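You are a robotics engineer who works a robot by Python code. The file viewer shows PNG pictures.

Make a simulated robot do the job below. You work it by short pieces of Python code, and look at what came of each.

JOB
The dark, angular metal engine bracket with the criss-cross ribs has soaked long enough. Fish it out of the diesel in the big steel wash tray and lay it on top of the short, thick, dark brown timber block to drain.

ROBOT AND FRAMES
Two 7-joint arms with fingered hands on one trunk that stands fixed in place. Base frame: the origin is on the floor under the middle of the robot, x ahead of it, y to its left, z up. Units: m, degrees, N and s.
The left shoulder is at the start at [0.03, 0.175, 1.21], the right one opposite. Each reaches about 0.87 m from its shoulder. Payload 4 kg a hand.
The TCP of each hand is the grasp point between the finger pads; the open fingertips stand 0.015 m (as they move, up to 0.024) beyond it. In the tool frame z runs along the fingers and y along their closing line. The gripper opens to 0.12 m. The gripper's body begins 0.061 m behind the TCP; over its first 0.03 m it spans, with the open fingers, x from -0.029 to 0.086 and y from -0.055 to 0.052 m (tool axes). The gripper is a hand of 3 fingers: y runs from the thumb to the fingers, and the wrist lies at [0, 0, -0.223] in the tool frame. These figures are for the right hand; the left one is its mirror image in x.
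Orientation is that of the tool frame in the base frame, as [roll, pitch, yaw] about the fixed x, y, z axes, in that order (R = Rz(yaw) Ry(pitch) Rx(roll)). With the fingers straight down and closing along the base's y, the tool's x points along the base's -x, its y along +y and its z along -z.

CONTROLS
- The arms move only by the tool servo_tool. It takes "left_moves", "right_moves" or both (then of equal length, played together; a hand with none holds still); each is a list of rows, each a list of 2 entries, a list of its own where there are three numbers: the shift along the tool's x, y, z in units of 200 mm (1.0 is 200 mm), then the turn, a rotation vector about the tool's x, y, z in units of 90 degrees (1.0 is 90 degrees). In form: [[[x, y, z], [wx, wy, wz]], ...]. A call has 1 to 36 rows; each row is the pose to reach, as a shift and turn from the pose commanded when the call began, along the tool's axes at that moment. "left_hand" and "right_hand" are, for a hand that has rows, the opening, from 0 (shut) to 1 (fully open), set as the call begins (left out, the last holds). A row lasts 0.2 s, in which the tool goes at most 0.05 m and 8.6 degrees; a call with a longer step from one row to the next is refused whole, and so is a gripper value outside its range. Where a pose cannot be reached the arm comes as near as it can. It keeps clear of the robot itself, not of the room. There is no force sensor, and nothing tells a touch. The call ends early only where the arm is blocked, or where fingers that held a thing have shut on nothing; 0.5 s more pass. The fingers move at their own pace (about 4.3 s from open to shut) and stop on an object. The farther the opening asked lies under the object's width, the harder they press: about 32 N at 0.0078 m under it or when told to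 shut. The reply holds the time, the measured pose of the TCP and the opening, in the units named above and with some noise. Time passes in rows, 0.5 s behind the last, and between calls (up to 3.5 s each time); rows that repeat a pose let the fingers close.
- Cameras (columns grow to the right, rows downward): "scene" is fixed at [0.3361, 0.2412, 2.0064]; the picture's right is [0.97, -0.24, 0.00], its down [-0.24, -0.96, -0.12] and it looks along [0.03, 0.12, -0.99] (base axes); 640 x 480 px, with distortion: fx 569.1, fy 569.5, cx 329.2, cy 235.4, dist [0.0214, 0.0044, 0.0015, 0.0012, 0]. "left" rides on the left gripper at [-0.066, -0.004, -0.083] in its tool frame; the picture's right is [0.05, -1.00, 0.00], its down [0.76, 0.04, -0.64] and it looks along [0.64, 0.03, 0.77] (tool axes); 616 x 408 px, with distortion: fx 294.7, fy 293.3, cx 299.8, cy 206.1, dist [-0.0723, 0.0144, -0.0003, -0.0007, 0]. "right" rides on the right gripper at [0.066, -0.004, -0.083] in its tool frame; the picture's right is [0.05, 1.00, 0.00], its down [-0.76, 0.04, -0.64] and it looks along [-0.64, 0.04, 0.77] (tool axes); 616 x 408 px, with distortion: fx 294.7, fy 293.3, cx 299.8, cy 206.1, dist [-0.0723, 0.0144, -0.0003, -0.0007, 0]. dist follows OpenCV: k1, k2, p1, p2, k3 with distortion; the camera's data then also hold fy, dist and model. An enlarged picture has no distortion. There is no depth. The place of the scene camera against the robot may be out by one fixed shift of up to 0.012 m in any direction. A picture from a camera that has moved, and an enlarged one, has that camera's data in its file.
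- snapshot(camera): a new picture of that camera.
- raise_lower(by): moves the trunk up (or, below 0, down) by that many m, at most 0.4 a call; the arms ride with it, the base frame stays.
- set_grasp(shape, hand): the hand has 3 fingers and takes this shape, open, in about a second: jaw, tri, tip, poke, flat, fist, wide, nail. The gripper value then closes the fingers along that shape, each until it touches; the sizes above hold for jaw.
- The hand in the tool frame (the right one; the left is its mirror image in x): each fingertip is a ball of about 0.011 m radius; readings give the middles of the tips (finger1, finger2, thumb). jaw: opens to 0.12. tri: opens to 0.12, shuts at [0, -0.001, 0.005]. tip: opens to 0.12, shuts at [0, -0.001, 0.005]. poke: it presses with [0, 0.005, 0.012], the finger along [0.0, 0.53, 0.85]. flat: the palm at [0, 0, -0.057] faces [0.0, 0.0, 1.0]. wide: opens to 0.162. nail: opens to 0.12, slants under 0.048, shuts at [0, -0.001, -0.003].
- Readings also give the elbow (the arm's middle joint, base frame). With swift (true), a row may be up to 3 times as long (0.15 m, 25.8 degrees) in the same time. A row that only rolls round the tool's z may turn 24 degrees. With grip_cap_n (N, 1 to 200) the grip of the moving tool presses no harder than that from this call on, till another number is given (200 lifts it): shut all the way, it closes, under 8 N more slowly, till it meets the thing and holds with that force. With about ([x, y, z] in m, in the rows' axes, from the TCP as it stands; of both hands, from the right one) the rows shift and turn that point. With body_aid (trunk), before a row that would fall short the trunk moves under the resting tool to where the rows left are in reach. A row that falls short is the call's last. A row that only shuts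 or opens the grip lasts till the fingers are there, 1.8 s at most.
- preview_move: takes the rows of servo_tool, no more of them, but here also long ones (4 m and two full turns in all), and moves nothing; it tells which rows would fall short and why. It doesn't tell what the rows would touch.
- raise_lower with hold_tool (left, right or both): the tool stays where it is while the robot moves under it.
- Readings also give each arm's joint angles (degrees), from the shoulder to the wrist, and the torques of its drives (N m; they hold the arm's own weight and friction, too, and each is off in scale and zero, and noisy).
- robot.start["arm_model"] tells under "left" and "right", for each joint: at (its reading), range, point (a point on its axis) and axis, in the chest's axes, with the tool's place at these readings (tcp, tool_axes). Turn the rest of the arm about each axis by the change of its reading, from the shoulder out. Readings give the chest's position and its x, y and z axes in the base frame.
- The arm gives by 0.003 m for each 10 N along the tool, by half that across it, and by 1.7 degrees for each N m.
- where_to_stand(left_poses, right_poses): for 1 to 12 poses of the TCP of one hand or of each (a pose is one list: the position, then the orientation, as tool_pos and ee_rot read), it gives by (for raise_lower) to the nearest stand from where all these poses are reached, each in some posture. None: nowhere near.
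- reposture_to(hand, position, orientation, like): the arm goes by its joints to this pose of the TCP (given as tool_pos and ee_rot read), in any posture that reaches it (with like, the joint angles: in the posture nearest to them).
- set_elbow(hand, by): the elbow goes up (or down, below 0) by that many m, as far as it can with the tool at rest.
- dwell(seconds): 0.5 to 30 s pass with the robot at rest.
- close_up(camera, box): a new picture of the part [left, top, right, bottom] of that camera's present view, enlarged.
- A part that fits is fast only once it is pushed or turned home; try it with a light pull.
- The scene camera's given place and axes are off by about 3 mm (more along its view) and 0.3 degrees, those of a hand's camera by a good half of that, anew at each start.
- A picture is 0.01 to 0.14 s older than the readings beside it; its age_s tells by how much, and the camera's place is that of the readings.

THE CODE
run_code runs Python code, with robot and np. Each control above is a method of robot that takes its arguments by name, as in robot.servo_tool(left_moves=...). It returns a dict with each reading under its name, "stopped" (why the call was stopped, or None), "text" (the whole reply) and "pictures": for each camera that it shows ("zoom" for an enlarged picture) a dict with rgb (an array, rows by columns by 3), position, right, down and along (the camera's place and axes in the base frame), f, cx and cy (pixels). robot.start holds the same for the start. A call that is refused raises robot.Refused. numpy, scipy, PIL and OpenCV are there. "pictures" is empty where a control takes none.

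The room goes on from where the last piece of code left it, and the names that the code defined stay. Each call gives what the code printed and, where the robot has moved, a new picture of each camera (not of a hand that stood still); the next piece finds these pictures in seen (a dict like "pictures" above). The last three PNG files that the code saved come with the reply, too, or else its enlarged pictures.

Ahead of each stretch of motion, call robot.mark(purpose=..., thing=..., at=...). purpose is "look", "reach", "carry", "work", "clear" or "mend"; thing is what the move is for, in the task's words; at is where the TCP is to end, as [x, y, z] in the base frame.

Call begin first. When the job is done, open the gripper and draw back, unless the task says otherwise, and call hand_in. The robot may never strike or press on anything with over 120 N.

Request:
begin()

```text
The code runs in /workdir/runs/start0.
time_s: 0.0
left_tool_pos: [0.3532, 0.372, 1.1909]
left_ee_rot: [-180.0, 0.0, -179.9]
left_finger_gap: 0.1199
left_shape: jaw
left_fingertips: [[-0.0146, 0.0713, 0.0056], [0.0146, 0.0703, 0.0042], [-0.0005, -0.0722, 0.003]]
left_joint angles: [4.1, 1.0, -15.8, 109.4, -20.7, 64.1, 78.4]
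left_joint torques: [-2.82, -5.68, 2.2, -5.39, 0.12, -0.08, 0.0]
left_elbow: [0.0715, 0.3029, 1.5169]
right_tool_pos: [0.5031, 0.0356, 1.1742]
right_ee_rot: [-179.9, 0.0, 180.0]
right_finger_gap: 0.12
right_shape: jaw
right_fingertips: [[0.0148, 0.0697, 0.0053], [-0.0154, 0.0697, 0.005], [0.0, -0.0718, 0.0039]]
right_joint angles: [-23.2, 43.2, 9.5, 75.5, -24.6, 74.0, -49.8]
right_joint torques: [-4.46, -9.89, 3.49, -5.43, 0.23, 0.01, -0.07]
right_elbow: [0.2622, -0.1482, 1.4519]
trunk travel left (down, up): [-0.272, 0.268]
chest position: [0.0009, 0.0002, 1.2098]
chest axes: [[1.0, 0.0004, -0.0003], [-0.0004, 1.0, -0.0001], [0.0003, 0.0001, 1.0]]
at 0 s; pictures: scene, right, left
```

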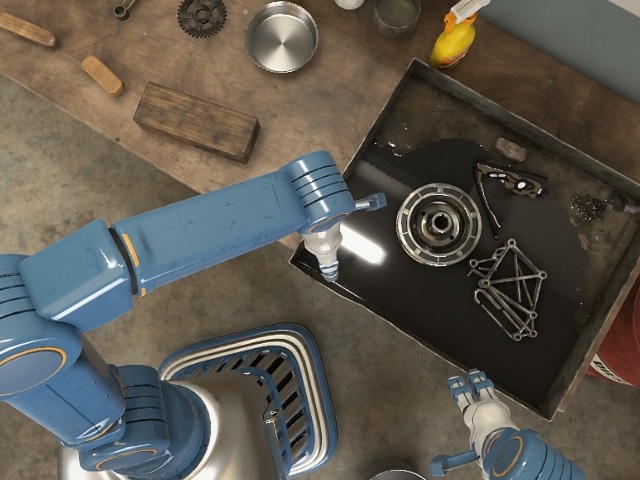

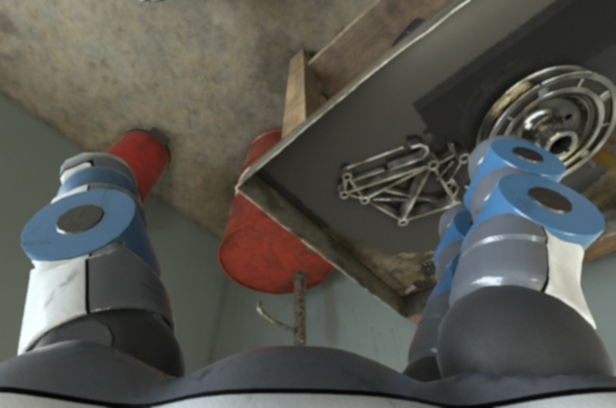

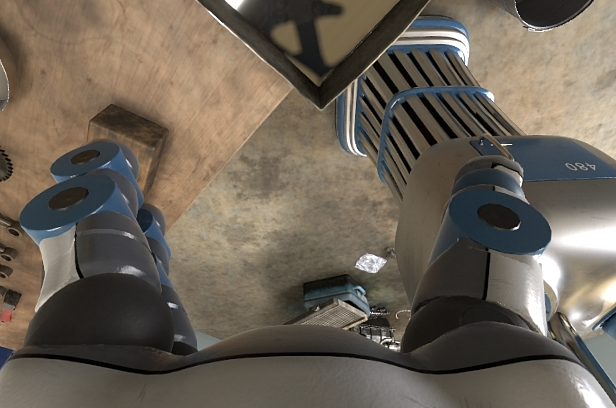

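```python
from PIL import Image
import json
S=robot.start
print(S.keys())
for k,p in S['pictures'].items():
    print(k,{a:b for a,b in p.items() if a!='rgb'})
z1=robot.close_up(camera='scene',box=[440,215,580,355])
z2=robot.close_up(camera='scene',box=[440,120,600,250])
z3=robot.close_up(camera='scene',box=[110,60,280,180])
print(z1['text'])
print({a:b for a,b in z1['pictures']['zoom'].items() if a!='rgb'}, z1['pictures']['zoom']['rgb'].shape)
print(S['arm_model'])
```

```text
dict_keys(['stopped', 'text', 'time_s', 'left_tool_pos', 'left_ee_rot', 'left_finger_gap', 'left_shape', 'left_fingertips', 'left_joint angles', 'left_joint torques', 'left_elbow', 'right_tool_pos', 'right_ee_rot', 'right_finger_gap', 'right_shape', 'right_fingertips', 'right_joint angles', 'right_joint torques', 'right_elbow', 'trunk travel left (down, up)', 'chest position', 'chest axes', 'pictures', 'arm_model'])
scene {'position': array([0.3361, 0.2412, 2.0064]), 'right': array([ 0.9703, -0.242 ,  0.    ]), 'down': array([-0.2402, -0.963 , -0.1223]), 'along': array([ 0.0296,  0.1187, -0.9925]), 'f': 569.1, 'cx': 329.2, 'cy': 235.4, 'fy': 569.5, 'dist': array([0.0214, 0.0044, 0.0015, 0.0012, 0.    ]), 'model': 'radial', 'age_s': 0.048}
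right {'position': array([0.4372, 0.0314, 1.2564]), 'right': array([-0.056 ,  0.9984, -0.0011]), 'down': array([0.7633, 0.0435, 0.6446]), 'along': array([ 0.6436,  0.0353, -0.7645]), 'f': 294.7, 'cx': 299.8, 'cy': 206.1, 'fy': 293.3, 'dist': array([-0.0723,  0.0144, -0.0003, -0.0007,  0.    ]), 'model': 'radial', 'age_s': 0.044}
left {'position': array([0.4192, 0.3691, 1.2738]), 'right': array([-0.0535, -0.9986, -0.0012]), 'down': array([-0.7641,  0.0402,  0.6438]), 'along': array([-0.6428,  0.0354, -0.7651]), 'f': 294.7, 'cx': 299.8, 'cy': 206.1, 'fy': 293.3, 'dist': array([-0.0723,  0.0144, -0.0003, -0.0007,  0.    ]), 'model': 'radial', 'age_s': 0.028}
3.44 times; it has an f, cx and cy of its own
{'position': array([0.3361, 0.2412, 2.0064]), 'right': array([ 0.9703, -0.242 ,  0.    ]), 'down': array([-0.2402, -0.963 , -0.1223]), 'along': array([ 0.0296,  0.1187, -0.9925]), 'f': 1957.0, 'cx': -298.7, 'cy': 70.3, 'age_s': 0.048} (480, 640, 3)
{'left': {'at': [4.1, 0.98, -15.77, 109.4, -20.7, 64.13, 78.38], 'range': [[-129.0, 129.0], [-84.0, 118.0], [-147.0, 147.0], [2.0, 147.0], [-164.0, 164.0], [-115.0, 115.0], [-172.0, 172.0]], 'point': [[0.0296, 0.1201, -0.1501], [0.0296, 0.1749, 0.0002], [0.0313, 0.2093, 0.0939], [0.069, 0.3007, 0.3079], [0.1675, 0.334, 0.2954], [0.3516, 0.3719, 0.2043], [0.3516, 0.3719, 0.1343]], 'axis': [[-0.0003, 0.3429, 0.9394], [-0.0714, 0.937, -0.342], [-0.0168, -0.344, -0.9389], [-0.3398, 0.8851, -0.3182], [-0.8814, -0.1816, 0.4361], [-0.2018, 0.9794, -0.0001], [-0.0003, 0.0, 1.0]], 'slides': [False, False, False, False, False, False, False], 'tcp': [0.3517, 0.3719, -0.0183], 'tool_axes': [[-1.0, -0.0004, -0.0003], [-0.0004, 1.0, 0.0], [0.0003, 0.0, -1.0]]}, 'right': {'at': [-23.21, 43.22, 9.48, 75.49, -24.62, 74.03, -49.82], 'range': [[-129.0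, 129.0], [-84.0, 118.0], [-147.0, 147.0], [2.0, 147.0], [-164.0, 164.0], [-115.0, 115.0], [-172.0, 172.0]], 'point': [[0.0296, -0.1202, -0.1501], [0.0296, -0.1751, 0.0002], [0.0924, -0.1747, 0.0778], [0.2604, -0.1508, 0.2414], [0.3492, -0.0955, 0.2459], [0.5026, 0.0341, 0.1884], [0.5026, 0.0341, 0.1184]], 'axis': [[0.0003, 0.343, -0.9394], [-0.3943, 0.8633, 0.3151], [0.6291, 0.0036, 0.7773], [-0.4992, 0.7684, 0.4004], [0.7345, 0.6205, -0.275], [-0.6454, 0.7639, -0.0002], [0.0003, 0.0, -1.0]], 'slides': [False, False, False, False, False, False, False], 'tcp': [0.5026, 0.0341, -0.0342], 'tool_axes': [[-1.0, -0.0003, -0.0003], [-0.0003, 1.0, 0.0], [0.0003, 0.0, -1.0]]}}
at 0 s; pictures: 002_zoom.png, 003_zoom.png, 004_zoom.png
```

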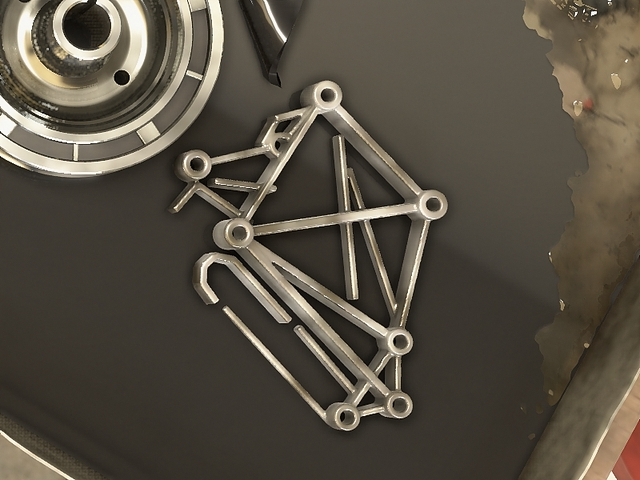

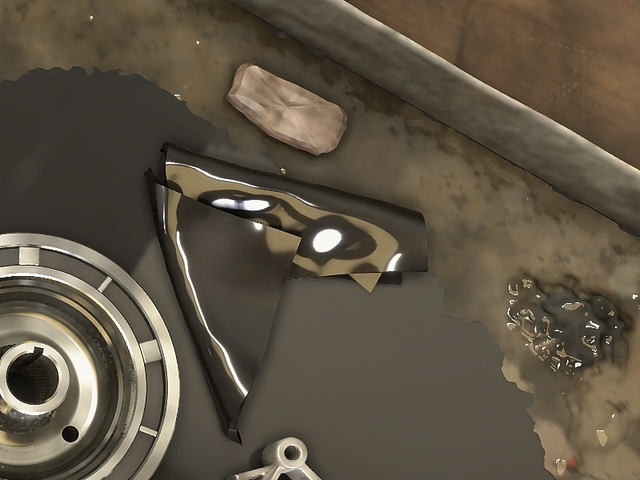

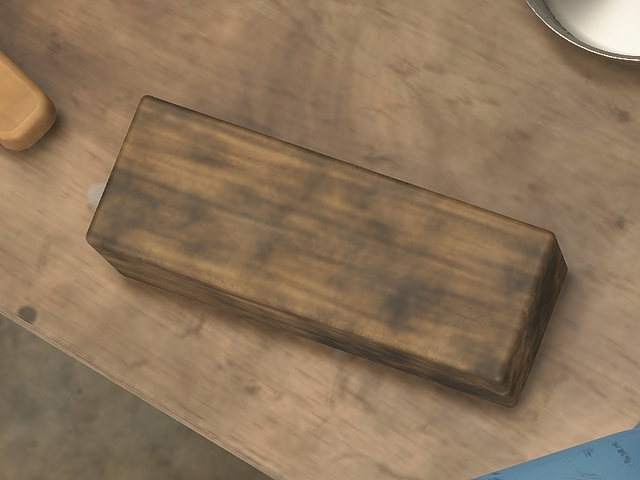

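```python
zs=robot.close_up(camera='scene',box=[455,230,565,345])['pictures']['zoom']
zr=robot.close_up(camera='right',box=[325,120,485,240])['pictures']['zoom']
zl=robot.close_up(camera='left',box=[60,85,200,215])['pictures']['zoom']
zb=z3['pictures']['zoom']
for z in (zs,zr,zl): print({a:b for a,b in z.items() if a!='rgb'},z['rgb'].shape)
```

```text
{'position': array([0.3361, 0.2412, 2.0064]), 'right': array([ 0.9703, -0.242 ,  0.    ]), 'down': array([-0.2402, -0.963 , -0.1223]), 'along': array([ 0.0296,  0.1187, -0.9925]), 'f': 2382.6, 'cx': -433.6, 'cy': 23.0, 'age_s': 0.048} (480, 640, 3)
{'position': array([0.4372, 0.0314, 1.2564]), 'right': array([-0.056 ,  0.9984, -0.0011]), 'down': array([0.7633, 0.0435, 0.6446]), 'along': array([ 0.6436,  0.0353, -0.7645]), 'f': 971.2, 'cx': -49.7, 'cy': 294.9, 'age_s': 0.044} (411, 616, 3)
{'position': array([0.4192, 0.3691, 1.2738]), 'right': array([-0.0535, -0.9986, -0.0012]), 'down': array([-0.7641,  0.0402,  0.6438]), 'along': array([-0.6428,  0.0354, -0.7651]), 'f': 877.8, 'cx': 834.5, 'cy': 382.5, 'age_s': 0.028} (411, 616, 3)
at 0 s; pictures: 005_zoom.png, 006_zoom.png, 007_zoom.png
```

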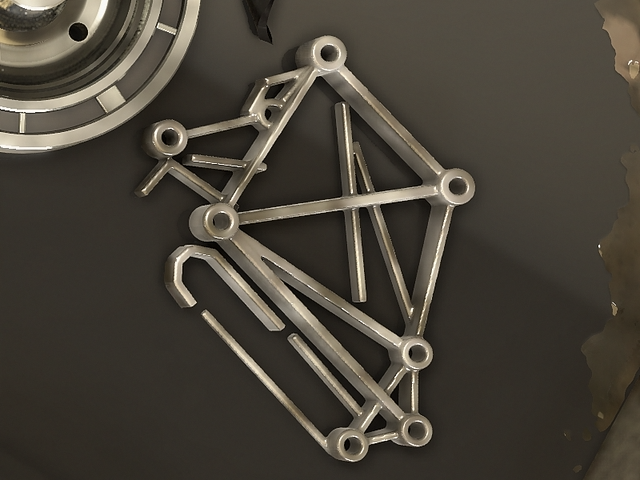

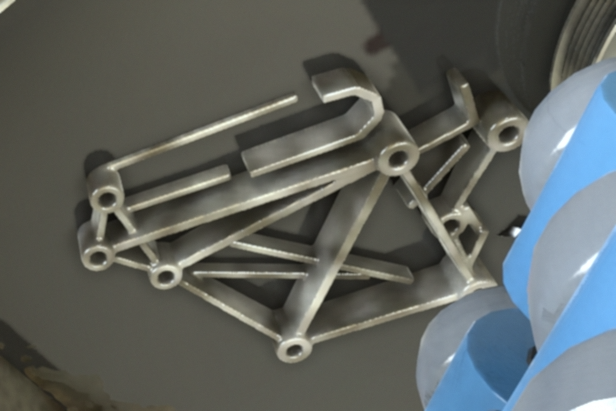

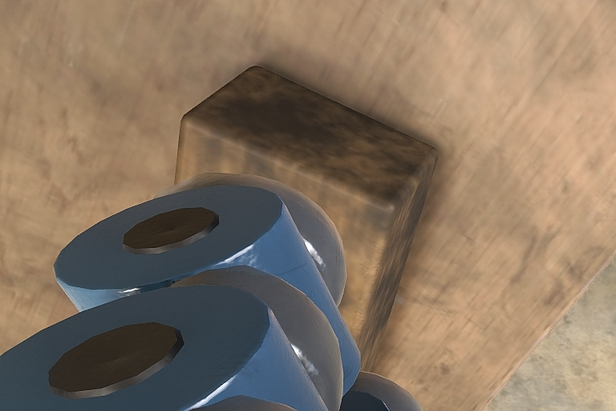

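```python
import cv2
np.set_printoptions(precision=4,suppress=True)
def ray(p,uv):
    u,v=uv
    if 'dist' in p and p['dist'] is not None:
        K=np.array([[p['f'],0,p['cx']],[0,p.get('fy',p['f']),p['cy']],[0,0,1]])
        x,y=cv2.undistortPoints(np.array([[[u,v]]],float),K,np.array(p['dist']))[0,0]
    else:
        x=(u-p['cx'])/p['f'];y=(v-p['cy'])/p['f']
    d=np.array(p['right'])*x+np.array(p['down'])*y+np.array(p['along'])
    return np.array(p['position']),d/np.linalg.norm(d)
def tri(*obs):
    A=np.zeros((3,3));b=np.zeros(3);R=[]
    for p,uv in obs:
        o,d=ray(p,uv);M=np.eye(3)-np.outer(d,d);A+=M;b+=M@o;R.append((o,M))
    X=np.linalg.solve(A,b)
    return X,[round(float(np.linalg.norm(M@(X-o))),4) for o,M in R]
def onz(p,uv,z):
    o,d=ray(p,uv);return o+d*(z-o[2])/d[2]
def proj(p,X):
    X=np.atleast_2d(X)-np.array(p['position'])
    c=np.stack([X@np.array(p[k]) for k in('right','down','along')],1)
    K=np.array([[p['f'],0,p['cx']],[0,p.get('fy',p['f']),p['cy']],[0,0,1]])
    return cv2.projectPoints(c,np.zeros(3),np.zeros(3),K,np.array(p.get('dist',np.zeros(5)),float))[0][:,0]
pts={'A':((221,220),(398,158)),'B':((457,186),(294,350)),'C':((417,353),(166,277)),'D':((416,431),(97,258)),'E':((351,445),(106,199)),'F':((170,137),(508,135)),
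'rod_end':((205,314),(296,98)),'rod2':((292,338),(228,174)),'hook_end':((278,327),(251,172)),'L':((170,163),(472,120)),'G':((329,53),(487,287)),'cross':((341,104),(410,279)),'crossE':((359,299),(232,243))}
P={}
for k,(a,b) in pts.items():
    P[k],e=tri((zs,a),(zr,b));print(k,P[k],e)
print('block')
for a,b in [((553,234),(183,117)),((503,387),(394,208)),((567,267),(256,66)),((514,405),(438,152))]:
    print(tri((zb,a),(zl,b)))
s=S['pictures']
print('tray corner',tri((s['scene'],(290,262)),(s['left'],(321,109))))
print('tray corner',tri((s['scene'],(551,420)),(s['right'],(236,187))))
```

```text
A [0.6288 0.2129 0.9381] [0.0019, 0.0019]
B [0.7363 0.2031 0.9334] [0.0034, 0.0034]
C [0.6981 0.1362 0.9321] [0.0036, 0.0036]
D [0.687  0.104  0.9352] [0.0037, 0.0037]
E [0.6584 0.1042 0.9327] [0.0031, 0.0031]
F [0.6184 0.2539 0.9337] [0.0013, 0.0013]
rod_end [0.6146 0.1735 0.9215] [0.002, 0.002]
rod2 [0.6488 0.1543 0.9241] [0.0024, 0.0024]
hook_end [0.6424 0.1607 0.9313] [0.0019, 0.0019]
L [0.6172 0.2426 0.9258] [0.0014, 0.0014]
G [0.6953 0.2749 0.9348] [0.0047, 0.0047]
cross [0.7013 0.2503 0.9204] [0.0022, 0.0022]
crossE [0.6828 0.164  0.9248] [0.0024, 0.0024]
block
(array([0.2912, 0.6225, 0.9518]), [0.0044, 0.0044])
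(array([0.249 , 0.5536, 0.9522]), [0.0065, 0.0065])
(array([0.2914, 0.622 , 0.8983]), [0.0039, 0.0039])
(array([0.2463, 0.5589, 0.8924]), [0.005, 0.005])
tray corner (array([0.2811, 0.3452, 0.9218]), [0.0062, 0.0062])
tray corner (array([ 0.671 , -0.0448,  0.9476]), [0.0055, 0.0055])
at 0 s; pictures: none, as the robot has not moved
```

```python
za=robot.close_up(camera='scene',box=[430,355,530,430])['pictures']['zoom']
zc=robot.close_up(camera='scene',box=[275,215,385,300])['pictures']['zoom']
zd=robot.close_up(camera='right',box=[220,0,616,330])['pictures']['zoom']
```

```text
at 0 s; pictures: 008_zoom.png, 009_zoom.png, 010_zoom.png
```

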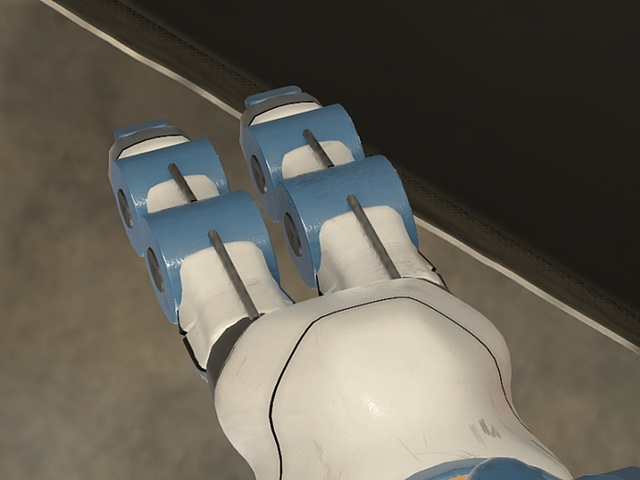

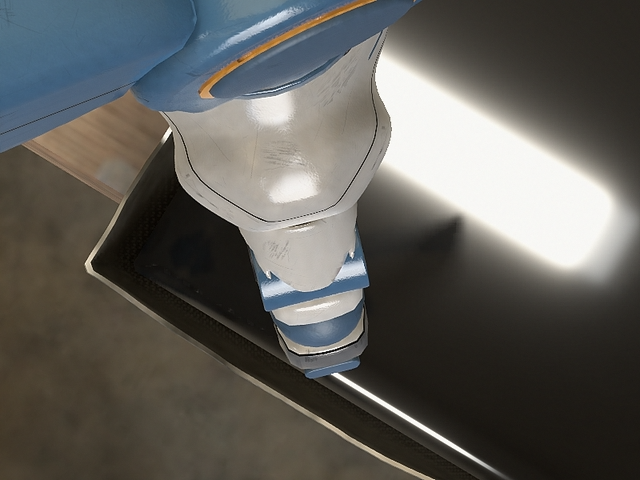

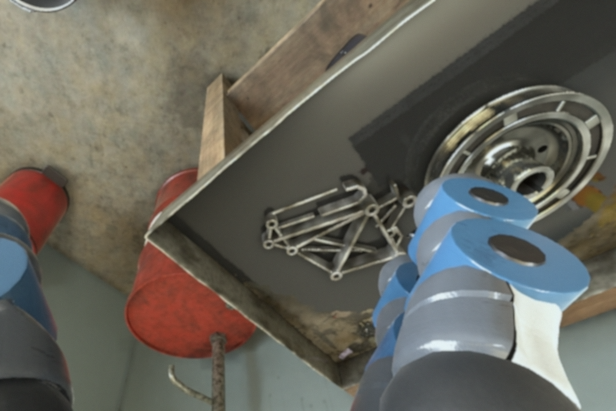

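```python
from scipy.spatial.transform import Rotation as Rot, Slerp
from scipy.optimize import least_squares
def RR(e): return Rot.from_euler('xyz',e,degrees=True).as_matrix()
for h,z in(('right',za),('left',zc)):
    T=np.array(S[h+'_tool_pos'])+np.array(S[h+'_fingertips'])@RR(S[h+'_ee_rot']).T
    print(h,T,proj(z,T))
def sh(p,d,w=np.zeros(3)):
    q=dict(p);q['position']=np.array(p['position'])+d
    R=Rot.from_rotvec(w).as_matrix()
    for k in('right','down','along'): q[k]=R@np.array(p[k])
    return q
pairs=[(zs,a,zr,b) for k,(a,b) in pts.items() if k in 'ABCDEF']+[(zb,(553,234),zl,(183,117)),(zb,(567,267),zl,(256,66)),(zb,(514,405),zl,(438,152)),(zb,(499,380),zl,(392,208)),(zc,(86,266),s['left'],(321,109)),(s['scene'],(551,420),zd,(146,238))]
def res(x):
    r=[]
    for p,a,q,b in pairs:
        o1,d1=ray(sh(p,x[:3],x[3:6]),a);o2,d2=ray(q,b);n=np.cross(d1,d2);n/=np.linalg.norm(n)
        r.append((o1-o2)@n/0.0015)
    return np.r_[r,x[:3]/0.007,x[3:6]/0.005]
f=least_squares(res,np.zeros(6));print(f.x,res(np.zeros(6)),f.fun)
for p,a,q,b in pairs: print(tri((sh(p,f.x[:3],f.x[3:]),a),(q,b)))
```

```text
right [[ 0.4883  0.1053  1.1688]
 [ 0.5185  0.1053  1.1691]
 [ 0.5031 -0.0362  1.1704]] [[161.8168 114.537 ]
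 [292.0012  81.3597]
 [401.8437 739.3024]]
left [[0.3677 0.4433 1.1853]
 [0.3385 0.4423 1.1867]
 [0.3538 0.2998 1.1879]] [[ 245.4462 -274.9382]
 [ 137.3242 -245.8557]
 [ 327.3509  270.0556]]
[ 0.0011  0.0078  0.0021  0.0034 -0.0001  0.0011] [ 2.4733  4.5417  4.8241  4.9328  4.0872  1.7282 -5.8047 -5.1707 -6.6216
 -7.353  -7.3554  7.266   0.      0.      0.      0.      0.      0.    ] [-0.0948  0.2656  0.215  -0.0189 -0.4509 -0.2722 -0.3867  0.576   0.4903
 -0.5186 -0.4431  0.1125  0.1543  1.1212  0.3048  0.6763 -0.023   0.2273]
(array([0.6372, 0.2233, 0.9208]), [0.0001, 0.0001])
(array([0.7462, 0.2124, 0.9192]), [0.0002, 0.0002])
(array([0.7084, 0.1438, 0.9153]), [0.0002, 0.0002])
(array([0.6973, 0.1106, 0.9177]), [0.0, 0.0])
(array([0.6688, 0.1108, 0.913 ]), [0.0003, 0.0003])
(array([0.6259, 0.2654, 0.9176]), [0.0002, 0.0002])
(array([0.288 , 0.6381, 0.9361]), [0.0003, 0.0003])
(array([0.288 , 0.6383, 0.8793]), [0.0004, 0.0004])
(array([0.2432, 0.57  , 0.8803]), [0.0004, 0.0004])
(array([0.2437, 0.5693, 0.9365]), [0.0004, 0.0004])
(array([0.2822, 0.3511, 0.9306]), [0.0003, 0.0003])
(array([ 0.6745, -0.0394,  0.946 ]), [0.0001, 0.0001])
at 0 s; pictures: none, as the robot has not moved
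```

```python
cal=f.x.copy()
def C(p): return sh(p,cal[:3],cal[3:])
P={}
for k,(a,b) in pts.items():
    P[k],e=tri((C(zs),a),(zr,b));print(k,P[k],e)
BL=np.array([onz(C(zb),uv,0.936) for uv in [(145,94),(556,232),(503,389),(85,238)]]);print(BL,BL.mean(0))
for i in range(4):
    d=BL[(i+1)%4]-BL[i];print(np.linalg.norm(d),np.degrees(np.arctan2(d[1],d[0])))
def ortho(p,z,x0,x1,y0,y1,res=0.00025,grid=0.02):
    xs=np.arange(x0,x1,res);ys=np.arange(y1,y0,-res)
    X,Y=np.meshgrid(xs,ys);uv=proj(p,np.stack([X.ravel(),Y.ravel(),np.full(X.size,z)],1)).reshape(*X.shape,2).astype(np.float32)
    im=cv2.remap(np.ascontiguousarray(p['rgb']),uv[...,0],uv[...,1],cv2.INTER_CUBIC)
    for x in np.arange(np.ceil(x0/grid)*grid,x1,grid):
        c=int((x-x0)/res);cv2.putText(im,'%.2f'%x,(c-14,12),0,0.4,(0,255,255),1)
        for y in np.arange(np.ceil(y0/grid)*grid,y1,grid):
            r=int((y1-y)/res);cv2.drawMarker(im,(c,r),(0,255,255),0,7,1)
    for y in np.arange(np.ceil(y0/grid)*grid,y1,grid):
        cv2.putText(im,'%.2f'%y,(2,int((y1-y)/res)+4),0,0.4,(0,255,255),1)
    return im
Image.fromarray(ortho(C(zs),0.917,0.58,0.80,0.08,0.32)).save('o1.png')
zr2=robot.close_up(camera='right',box=[335,135,475,230])['pictures']['zoom']
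Image.fromarray(zr2['rgb']).resize((1232,822),Image.BICUBIC).save('r2.png')
```

```text
A [0.6372 0.2233 0.9208] [0.0001, 0.0001]
B [0.7462 0.2124 0.9192] [0.0002, 0.0002]
C [0.7084 0.1438 0.9153] [0.0002, 0.0002]
D [0.6973 0.1106 0.9177] [0.0, 0.0]
E [0.6688 0.1108 0.913 ] [0.0003, 0.0003]
F [0.6259 0.2654 0.9176] [0.0002, 0.0002]
rod_end [0.6235 0.183  0.9007] [0.0001, 0.0001]
rod2 [0.6587 0.1629 0.9045] [0.0003, 0.0003]
hook_end [0.652  0.1696 0.9121] [0.0007, 0.0007]
L [0.6249 0.2539 0.9086] [0.0001, 0.0001]
G [0.704  0.2862 0.9208] [0.0025, 0.0025]
cross [0.7105 0.2611 0.9054] [0.0003, 0.0003]
crossE [0.6928 0.1726 0.9073] [0.0006, 0.0006]
[[0.0983 0.7628 0.936 ]
 [0.2895 0.6386 0.936 ]
 [0.2444 0.564  0.936 ]
 [0.0525 0.6942 0.936 ]] [0.1712 0.6649 0.936 ]
0.22804074495761037 -33.01618138748684
0.08713877905671615 -121.18738533050504
0.231873793023617 145.86013570813427
0.0825533343650141 56.28448865743653
at 0 s; pictures: o1.png, r2.png
```

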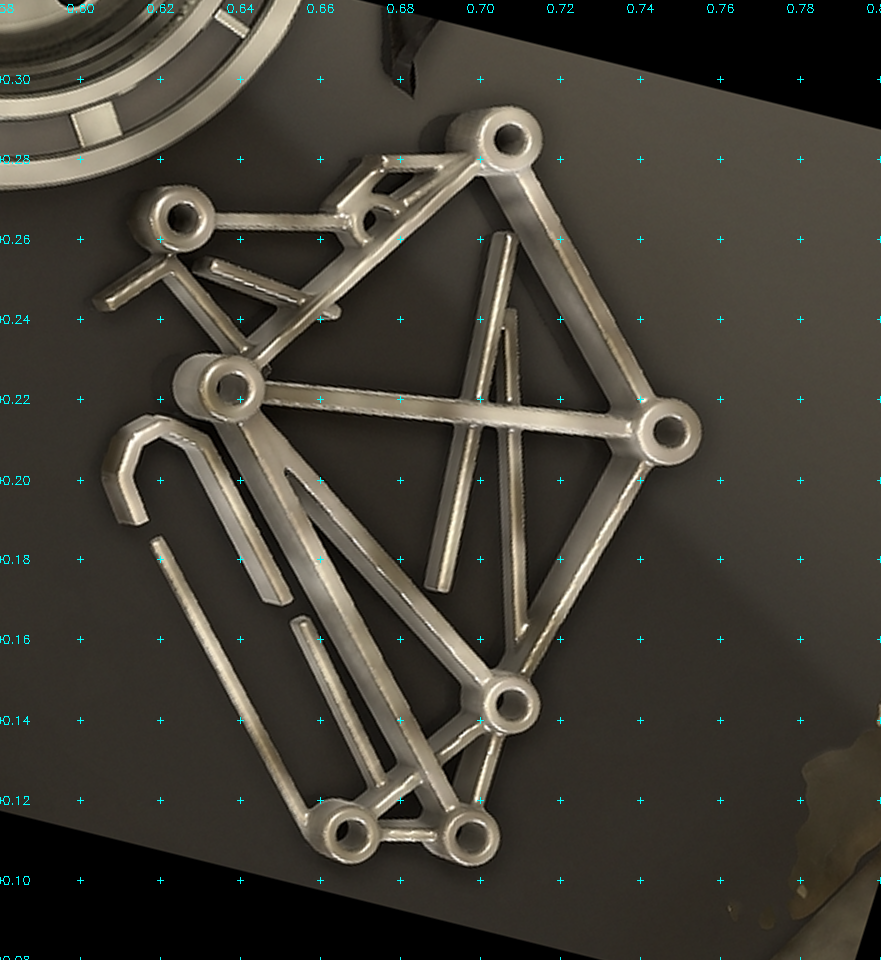

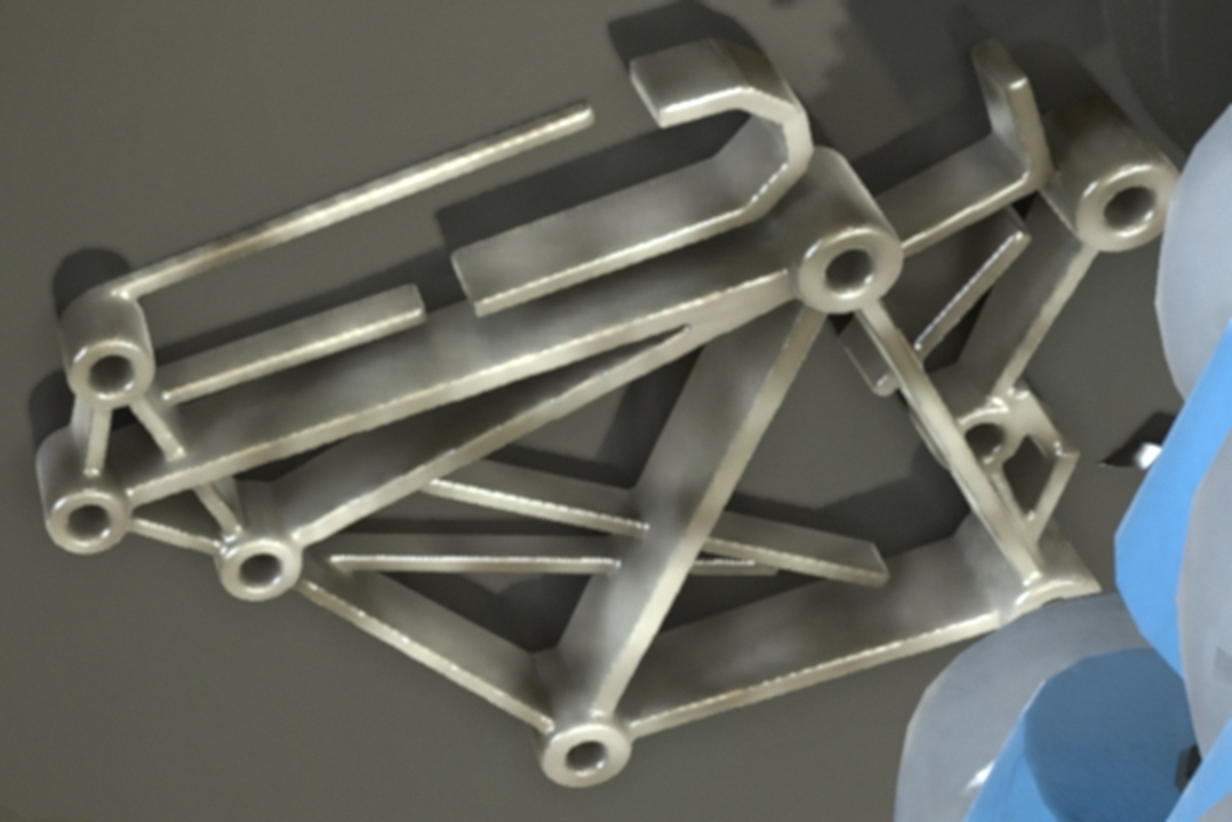

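```python
zt=robot.close_up(camera='left',box=[400,110,600,340])['pictures']['zoom']
zf=robot.close_up(camera='left',box=[0,120,200,350])['pictures']['zoom']
cmdp=np.array(S['left_tool_pos']);cmdR=RR(S['left_ee_rot'])
def frame(yaw_y,tilt,tiltx=0):
    y=np.array([np.cos(np.radians(yaw_y)),np.sin(np.radians(yaw_y)),0]);z=np.array([0,0,-1.]);x=np.cross(y,z)
    return np.stack([x,y,z],1)@Rot.from_euler('x',tiltx,degrees=True).as_matrix()@Rot.from_euler('y',tilt,degrees=True).as_matrix()
def row(p,R):
    return [(cmdR.T@(p-cmdp)/0.2).tolist(),(Rot.from_matrix(cmdR.T@R).as_rotvec(degrees=True)/90).tolist()]
def eul(R): return Rot.from_matrix(R).as_euler('xyz',degrees=True)
Rg=frame(-28.8,17);pg=np.array([0.679,0.202,0.914])
print(Rg,pg-0.223*Rg[:,2])
pre=pg+np.array([0,0,0.08])
Rp=frame(21,17);pp=np.array([0.171,0.665,0.965])
print(robot.preview_move(left_moves=[row(pre,Rg),row(pg,Rg),row(pg+[0,0,0.12],Rg),row(np.array([0.5,0.5,1.05]),frame(0,17)),row(pp+[0,0,0.06],Rp),row(pp,Rp)])['text'])
print(robot.where_to_stand(left_poses=[list(pg)+list(eul(Rg)),list(pp)+list(eul(Rp))])['text'])
```

```text
[[ 0.4607  0.8763  0.1409]
 [ 0.838  -0.4818  0.2562]
 [ 0.2924  0.     -0.9563]] [0.6476 0.1449 1.1273]
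every row is in reach
left fingertips at the last pose, as now bent (base frame): [[0.241, 0.678, 0.956], [0.231, 0.705, 0.965], [0.103, 0.64, 0.963]]
by: None
at 0 s; pictures: scene, 012_zoom.png, 013_zoom.png
```

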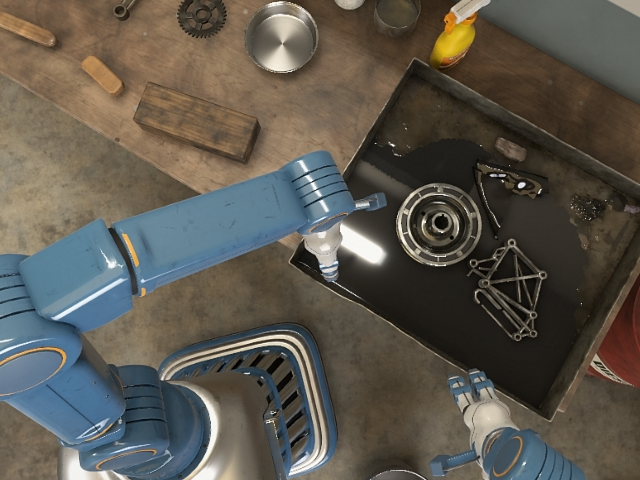

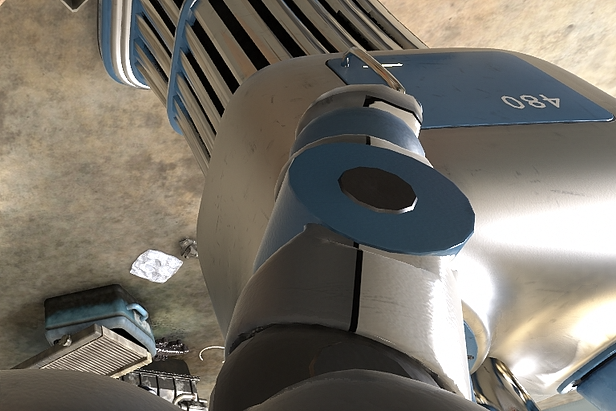

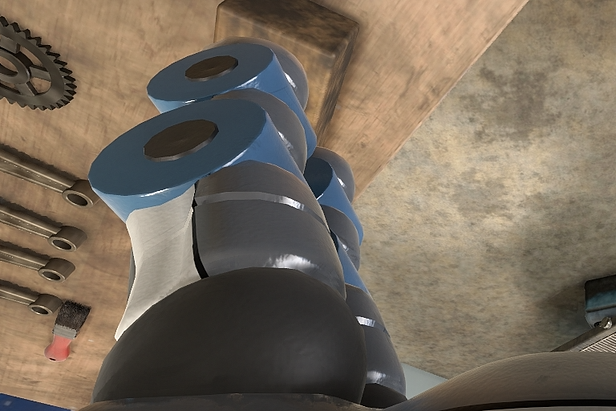

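```python
def tool_on_x(p,uv,x):
    o,d=ray(p,uv);o=cmdR.T@(o-cmdp);d=cmdR.T@d
    return o+d*(x-o[0])/d[0]
print('finger joints',tool_on_x(zf,(181,139),-0.027),tool_on_x(zf,(211,68),-0.026))
print('thumb joint',tool_on_x(zt,(378,189),-0.013),'nail',tool_on_x(zt,(352,48),0.006),tool_on_x(zt,(352,48),-0.006))
ft=np.array(S['left_fingertips'])@cmdR.T+cmdp
print(proj(zt,ft[2]),proj(zf,ft[:2]))
print('pulley hub',tri((C(s['scene']),(441,222)),(zd,(534,182))))
AM=S['arm_model']['left']
def fk(q,chest=np.array(S['chest position'])):
    R=np.eye(3);t=np.zeros(3);J=[]
    for i in range(7):
        a=np.array(AM['axis'][i]);p=np.array(AM['point'][i]);J.append(R@p+t+chest)
        Ri=Rot.from_rotvec(a/np.linalg.norm(a)*np.radians(q[i]-AM['at'][i])).as_matrix()
        t=t+R@(p-Ri@p);R=R@Ri
    return R@np.array(AM['tcp'])+t+chest,R@np.array(AM['tool_axes']).T,np.array(J)
def ik(p,R,q0,chest=np.array(S['chest position'])):
    def r(q):
        a,b,_=fk(q,chest);return np.r_[(a-p)*1000,Rot.from_matrix(b.T@R).as_rotvec(degrees=True)*3,(q-q0)*0.01]
    lo,hi=np.array(AM['range']).T
    o=least_squares(r,q0,bounds=(lo,hi));return o.x,np.abs(o.fun[:6]).max()
q=np.array(AM['at'])
sl=Slerp([0,1],Rot.from_matrix([cmdR,Rg]))
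for u in np.linspace(0,1,8): q,e=ik(cmdp+(pre-cmdp)*u,sl(u).as_matrix(),q)
print(q,e,fk(q)[2][[3,5]])
q,e=ik(pg,Rg,q);print(q,e,fk(q)[2][[3,5]])
for tl in (17,22,28):
    print(tl,robot.where_to_stand(left_poses=[list(pg)+list(eul(frame(-28.8,tl)))])['text'])
print(robot.where_to_stand(left_poses=[list(pp)+list(eul(Rp))])['text'])
```

```text
finger joints [-0.027   0.0547 -0.0299] [-0.026   0.0641 -0.008 ]
thumb joint [-0.013  -0.0524 -0.0275] nail [ 0.006  -0.095   0.0551] [-0.006  -0.0797  0.0321]
[[373.7025 133.3621]] [[244.192   83.9959]
 [303.4847 187.0019]]
pulley hub (array([0.5769, 0.3531, 0.9545]), [0.0006, 0.0006])
[ -1.1206  69.4017   3.7612  45.6283 -43.6709  64.3936  -8.6416] 0.002352424255990991 [[0.3545 0.1956 1.2915]
 [0.6477 0.145  1.2069]]
[  0.9412  78.0813   2.6465  41.9108 -44.8383  58.8729  -7.2035] 0.0003267632188164171 [[0.3635 0.1903 1.2403]
 [0.6477 0.145  1.1269]]
17 by: None
22 by: -0.1
28 by: -0.1
by: 0.0
at 0 s; pictures: scene
```

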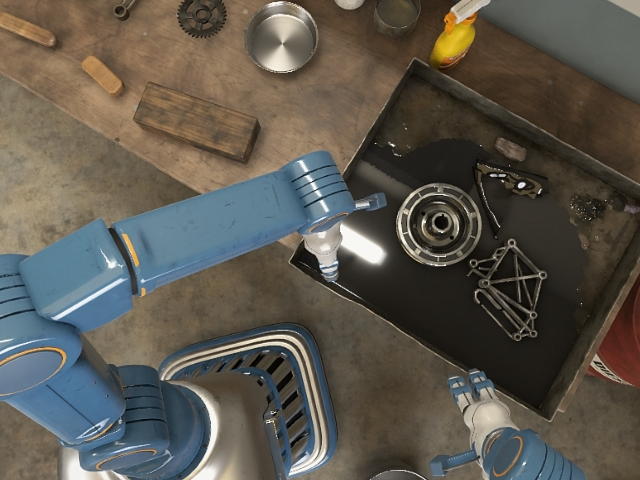

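```python
def play(poses,hand=None,**kw):
    global cmdp,cmdR,last
    rows=[row(p,R) for p,R in poses]
    if hand is not None: kw['left_hand']=hand
    last=robot.servo_tool(left_moves=rows,**kw)
    cmdp,cmdR=np.array(poses[-1][0]),np.array(poses[-1][1])
    print('stopped',last['stopped'],'t',last['time_s'])
    print('cmd',cmdp,eul(cmdR))
    for k in('left_tool_pos','left_ee_rot','left_finger_gap','left_fingertips','left_joint angles','left_joint torques','left_elbow','chest position'):print(k,last[k])
    return last
def line(p,R,n):
    sl=Slerp([0,1],Rot.from_matrix([cmdR,R]));out=[]
    for i in range(1,n+1):
        u=i/n;u=min(1,u*u*(3-2*u));out.append((cmdp+(np.array(p)-cmdp)*u,sl(u).as_matrix()))
    return out
Rg=frame(84.3,-20);print(Rg)
pre=np.array([0.69,0.218,1.015])
ps=line(pre,Rg,15)
print(robot.preview_move(left_moves=[row(*a) for a in ps]+[row(np.array([0.69,0.218,0.917]),Rg)])['text'])
robot.mark(purpose='reach',thing='engine bracket',at=pre.tolist())
play(ps,hand=0.65);
```

```text
[[-0.935   0.0993  0.3403]
 [ 0.0933  0.9951 -0.034 ]
 [-0.342   0.     -0.9397]]
every row is in reach
left fingertips at the last pose, as now bent (base frame): [[0.712, 0.287, 0.918], [0.683, 0.289, 0.908], [0.682, 0.146, 0.915]]
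stopped None t 4.0
cmd [0.69  0.218 1.015] [180.   20.  174.3]
left_tool_pos [0.6891, 0.2164, 1.0164]
left_ee_rot [-179.8, 19.9, 174.5]
left_finger_gap 0.0782
left_fingertips [[-0.0147, 0.0493, 0.0051], [0.0139, 0.0493, 0.005], [-0.0004, -0.0509, 0.0036]]
left_joint angles [-0.3, 57.2, -8.8, 62.4, -13.0, 40.0, 86.3]
left_joint torques [-6.92, -16.64, 1.01, -5.75, 0.15, -0.44, 0.05]
left_elbow [0.3285, 0.2298, 1.3513]
chest position [0.001, 0.0001, 1.2098]
at 4 s; pictures: scene, left
```

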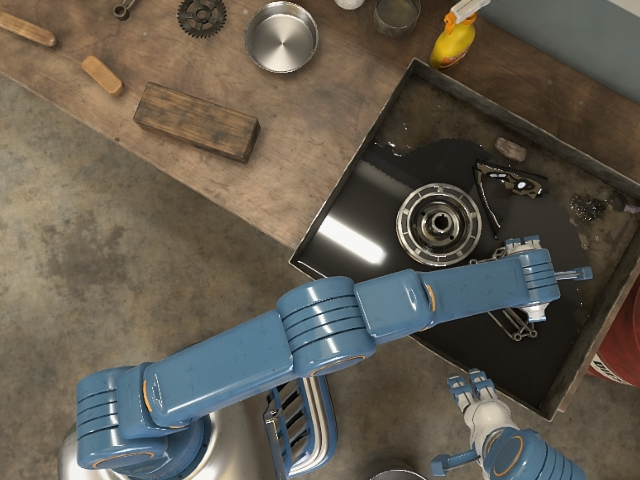

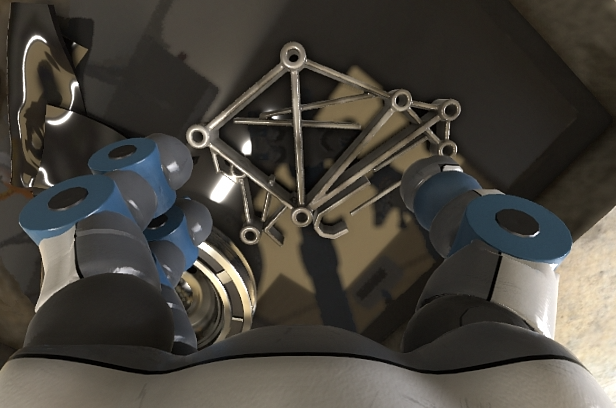

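```python
L1=seen['left']
l1=robot.close_up(camera='left',box=[170,30,480,260])['pictures']['zoom']
l1b=robot.close_up(camera='left',box=[215,90,385,240])['pictures']['zoom']
Image.fromarray(l1['rgb']).resize((1232,822),Image.BICUBIC).save('l1.png')
Image.fromarray(l1b['rgb']).resize((1232,822),Image.BICUBIC).save('l1b.png')
R1=robot.snapshot(camera='right')['pictures']['right']
Image.fromarray(R1['rgb']).save('R1.png')
print(l1['rgb'].shape,l1b['rgb'].shape)
```

```text
(411, 616, 3) (411, 616, 3)
at 4 s; pictures: l1.png, l1b.png, R1.png
```

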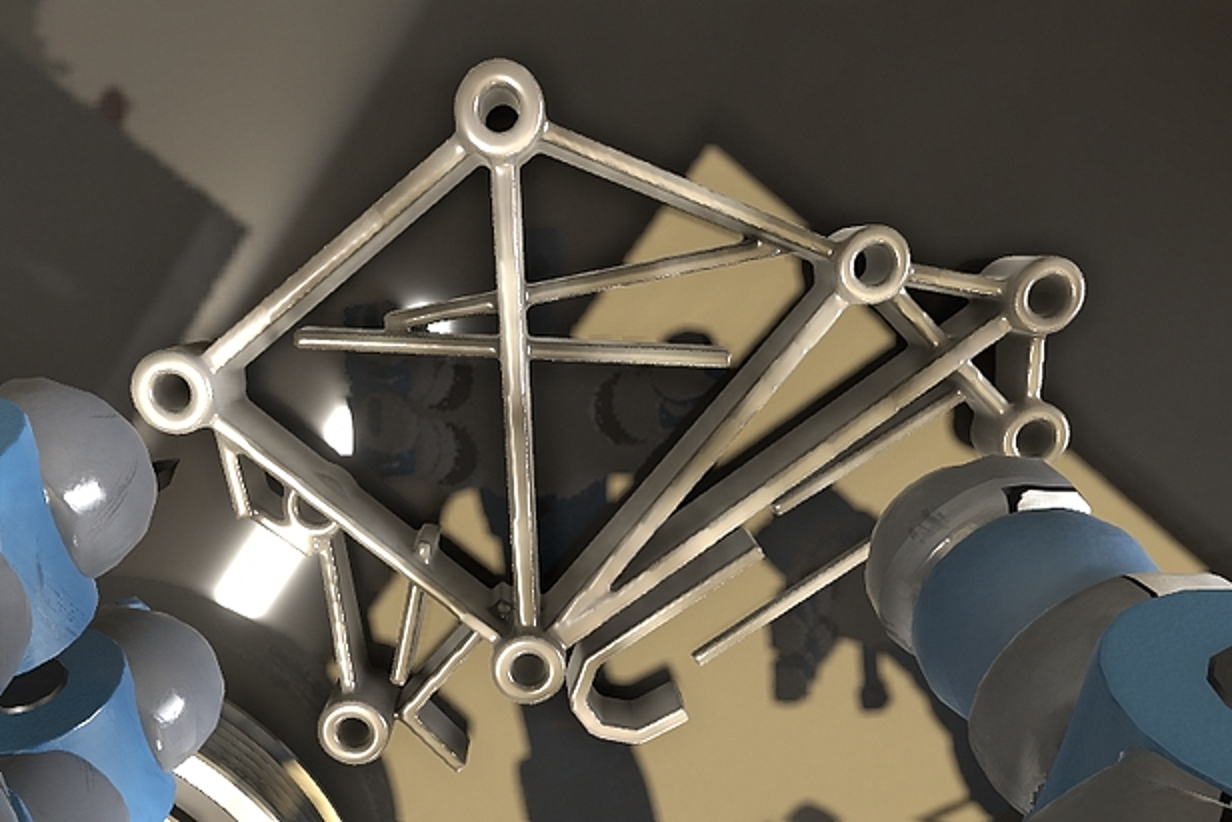

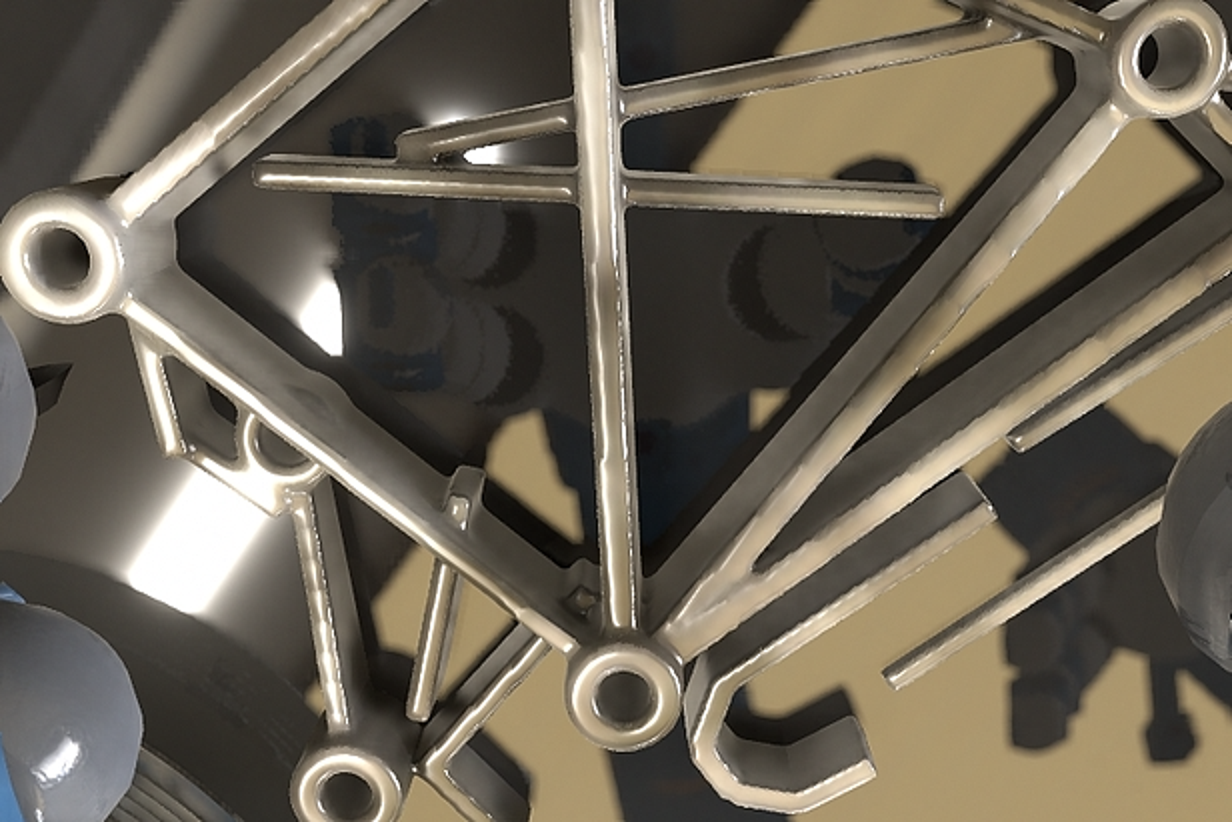

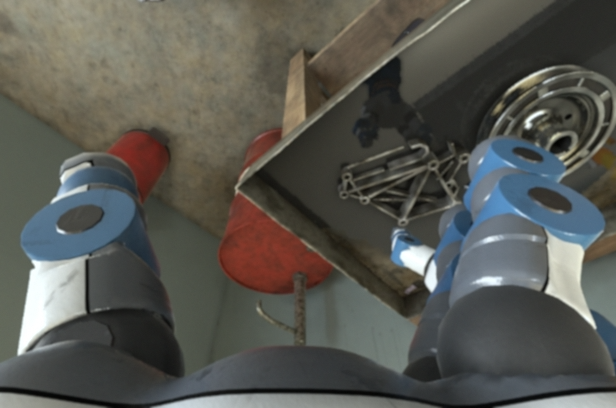

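```python
h=lambda uv:((uv[0]+0.5)/2-0.5,(uv[1]+0.5)/2-0.5)
ob={ # scene zs, right zr2(2x), left l1(2x)
'A':((221,220),(850,270),(528,669)),'B':((457,186),(587,756),(499,104)),'C':((417,353),(260,570),(873,264)),'D':((416,431),(89,521),(1048,294)),
'E':((351,445),(111,374),(1037,437)),'F':((170,137),(1129,207),(352,733)),'G':((329,53),None,(172,393)),
'rod_end':((205,313),(592,119),(699,659)),'rod2':((292,338),(423,316),(776,511)),'hook_end':((280,327),(478,308),(761,555)),'hook2':((192,304),(663,117),(686,717)),
'L':((170,163),(1040,180),(403,715)),'cross':((345,104),(887,578),(296,340)),'crossE':((362,301),None,(730,359)),'cr2':((357,144),(775,570),(388,322))}
def cams(x): return [sh(zs,x[0:3],x[3:6]),sh(zr2,x[6:9],x[9:12]),sh(l1,x[12:15],x[15:18]),sh(zb,x[0:3],x[3:6]),sh(zl,x[12:15],x[15:18])]
keys=list(ob)
bo=[((553,234),(183,117)),((567,267),(256,66)),((514,405),(438,152)),((499,380),(392,208))]
def obs(k,c):
    a,b,d=ob[k];o=[(c[0],a)]
    if b:o.append((c[1],h(b)))
    o.append((c[2],h(d)));return o
def res(x):
    c=cams(x);r=[]
    for O,w in [(obs(k,c),0.0005) for k in keys]+[([(c[3],a),(c[4],b)],0.001) for a,b in bo]:
        X,_=tri(*O)
        for p,uv in O:
            o,d=ray(p,uv);r+=list(np.cross(d,X-o)/w)
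    sig=np.repeat([0.007,0.004,0.0015,0.003,0.0015,0.003],3)
    return np.r_[r,x/sig]
f=least_squares(res,np.r_[cal,np.zeros(12)]);print(f.x.reshape(-1,3));cc=cams(f.x);cal=f.x[:6].copy();calR=f.x[6:12].copy();calL=f.x[12:].copy()
for k in keys:
    P[k],e=tri(*obs(k,cc));print(k,P[k],e,onz(l1,h(ob[k][2]),P[k][2]))
for a,b in bo: print(tri((cc[3],a),(cc[4],b)))
# rib AB top height from right view
def onplane(p,uv,p0,n):
    o,d=ray(p,uv);return o+d*((p0-o)@n)/(d@n)
eu=P['B']-P['A'];eu[2]=0;eu/=np.linalg.norm(eu);ev=np.array([-eu[1],eu[0],0]);print(np.degrees(np.arctan2(eu[1],eu[0])))
for uv in[(800,345),(760,420),(700,527),(625,680)]:print('top',onplane(cc[1],h(uv),P['A'],ev))
for uv in[(695,365),(640,480)]:print('liquid',onplane(cc[1],h(uv),P['A']-0.002*ev,ev))
print('cross at rib',onplane(cc[1],h((645,528)),P['A']-0.002*ev,ev))
for k in keys: print(k,((P[k]-P['A'])@eu).round(4),((P[k]-P['A'])@ev).round(4))
```

```text
[[ 0.0024  0.0095  0.0019]
 [ 0.0022 -0.0002  0.0052]
 [-0.0001 -0.0003 -0.0015]
 [-0.0007  0.0013 -0.0031]
 [ 0.     -0.0001  0.0014]
 [-0.0002  0.      0.0008]]
A [0.6401 0.2246 0.915 ] [0.0002, 0.0001, 0.0002] [0.6406 0.2245 0.915 ]
B [0.7508 0.2138 0.9122] [0.0003, 0.0001, 0.0003] [0.7507 0.2137 0.9122]
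C [0.713  0.1447 0.907 ] [0.0002, 0.0003, 0.0003] [0.7128 0.1455 0.907 ]
D [0.7023 0.1114 0.9086] [0.0001, 0.0001, 0.0002] [0.7022 0.1124 0.9086]
E [0.6731 0.1114 0.9049] [0.0004, 0.0003, 0.0001] [0.6734 0.1121 0.9049]
F [0.6285 0.2671 0.9113] [0.0002, 0.0002, 0.0] [0.6291 0.267  0.9113]
G [0.7093 0.2869 0.9146] [0.0003, 0.0003] [0.7093 0.2863 0.9146]
rod_end [0.6275 0.1847 0.8924] [0.0002, 0.0004, 0.0002] [0.6282 0.1849 0.8924]
rod2 [0.6629 0.1645 0.8974] [0.0007, 0.0005, 0.0004] [0.6634 0.1654 0.8974]
hook_end [0.656  0.1706 0.9057] [0.0004, 0.0003, 0.0001] [0.6563 0.1709 0.9057]
hook2 [0.6193 0.1905 0.9059] [0.0002, 0.0001, 0.0001] [0.6199 0.1907 0.9059]
L [0.6279 0.2558 0.9038] [0.0005, 0.0003, 0.0004] [0.6286 0.2561 0.9038]
cross [0.7149 0.2631 0.8998] [0.0005, 0.0006, 0.0002] [0.7151 0.263  0.8998]
crossE [0.6978 0.1729 0.8992] [0.0, 0.0] [0.6979 0.1733 0.8992]
cr2 [0.7159 0.2435 0.8974] [0.0004, 0.0003, 0.0001] [0.7158 0.2435 0.8974]
(array([0.288 , 0.6373, 0.938 ]), [0.0003, 0.0003])
(array([0.2881, 0.6375, 0.8814]), [0.0004, 0.0004])
(array([0.2436, 0.5691, 0.8829]), [0.0004, 0.0004])
(array([0.2441, 0.5684, 0.9389]), [0.0004, 0.0004])
-5.552392824580275
top [0.6564 0.223  0.9122]
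top [0.672  0.2215 0.9119]
top [0.6963 0.2191 0.9107]
top [0.7316 0.2157 0.912 ]
liquid [0.6769 0.219  0.8884]
liquid [0.7024 0.2165 0.8888]
cross at rib [0.7067 0.2161 0.8979]
A 0.0 0.0
B 0.1112 -0.0
C 0.0803 -0.0724
D 0.0729 -0.1067
E 0.0439 -0.1095
F -0.0157 0.0412
G 0.0629 0.0687
rod_end -0.0087 -0.041
rod2 0.0285 -0.0576
hook_end 0.0211 -0.0523
hook2 -0.0174 -0.036
L -0.0151 0.0299
cross 0.0708 0.0456
crossE 0.0625 -0.0459
cr2 0.0736 0.0262
at 4 s; pictures: none, as the robot has not moved
```

```python
Rg=frame(84.4,-20,5);print(Rg)
assert Rg[2,1]>0  # finger side higher, thumb lower
p2=np.array([0.694,0.2205,0.947])
robot.mark(purpose='reach',thing='engine bracket',at=p2.tolist())
play(line(p2,Rg,10),hand=0.125);
```

```text
[[-0.9381  0.0972  0.3324]
 [ 0.062   0.9914 -0.1149]
 [-0.3407 -0.0872 -0.9361]]
Traceback (most recent call last):
  File "code12", line 3, in <module>
    assert Rg[2,1]>0  # finger side higher, thumb lower
           ^^^^^^^^^
AssertionError
at 4 s; pictures: none, as the robot has not moved
```

```python
Rg=frame(84.4,-20,-4);print(Rg)
assert Rg[2,1]>0
play(line(p2,Rg,10),hand=0.125);
```

```text
[[-0.9329  0.0973  0.3468]
 [ 0.1154  0.9928  0.0319]
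 [-0.3412  0.0698 -0.9374]]
Traceback (most recent call last):
  File "code13", line 4, in <module>
    play(line(p2,Rg,10),hand=0.125);
              ^^
NameError: name 'p2' is not defined
at 4 s; pictures: none, as the robot has not moved
```

```python
p2=np.array([0.694,0.220,0.947])
robot.mark(purpose='reach',thing='engine bracket',at=p2.tolist())
play(line(p2,Rg,10),hand=0.125);
L2=robot.snapshot(camera='left')['pictures']['left']
Image.fromarray(L2['rgb']).resize((1232,816),Image.BICUBIC).save('L2.png')
r2=robot.close_up(camera='right',box=[335,135,485,255])['pictures']['zoom']
Image.fromarray(r2['rgb']).resize((1232,822),Image.BICUBIC).save('R2.png')
```

```text
stopped None t 6.4
cmd [0.694 0.22  0.947] [175.7442  19.9492 172.9456]
left_tool_pos [0.6939, 0.2194, 0.9463]
left_ee_rot [176.0, 20.0, 173.1]
left_finger_gap 0.0157
left_fingertips [[-0.0149, 0.0168, 0.0046], [0.0151, 0.0173, 0.0034], [-0.0004, -0.019, 0.0028]]
left_joint angles [-0.8, 65.0, -12.6, 60.9, -14.7, 33.2, 88.6]
left_joint torques [-7.0, -17.82, 0.77, -5.18, 0.08, -0.54, 0.06]
left_elbow [0.3465, 0.2184, 1.3112]
chest position [0.0012, 0.0002, 1.2098]
at 6 s; pictures: scene, left, L2.png, R2.png
```

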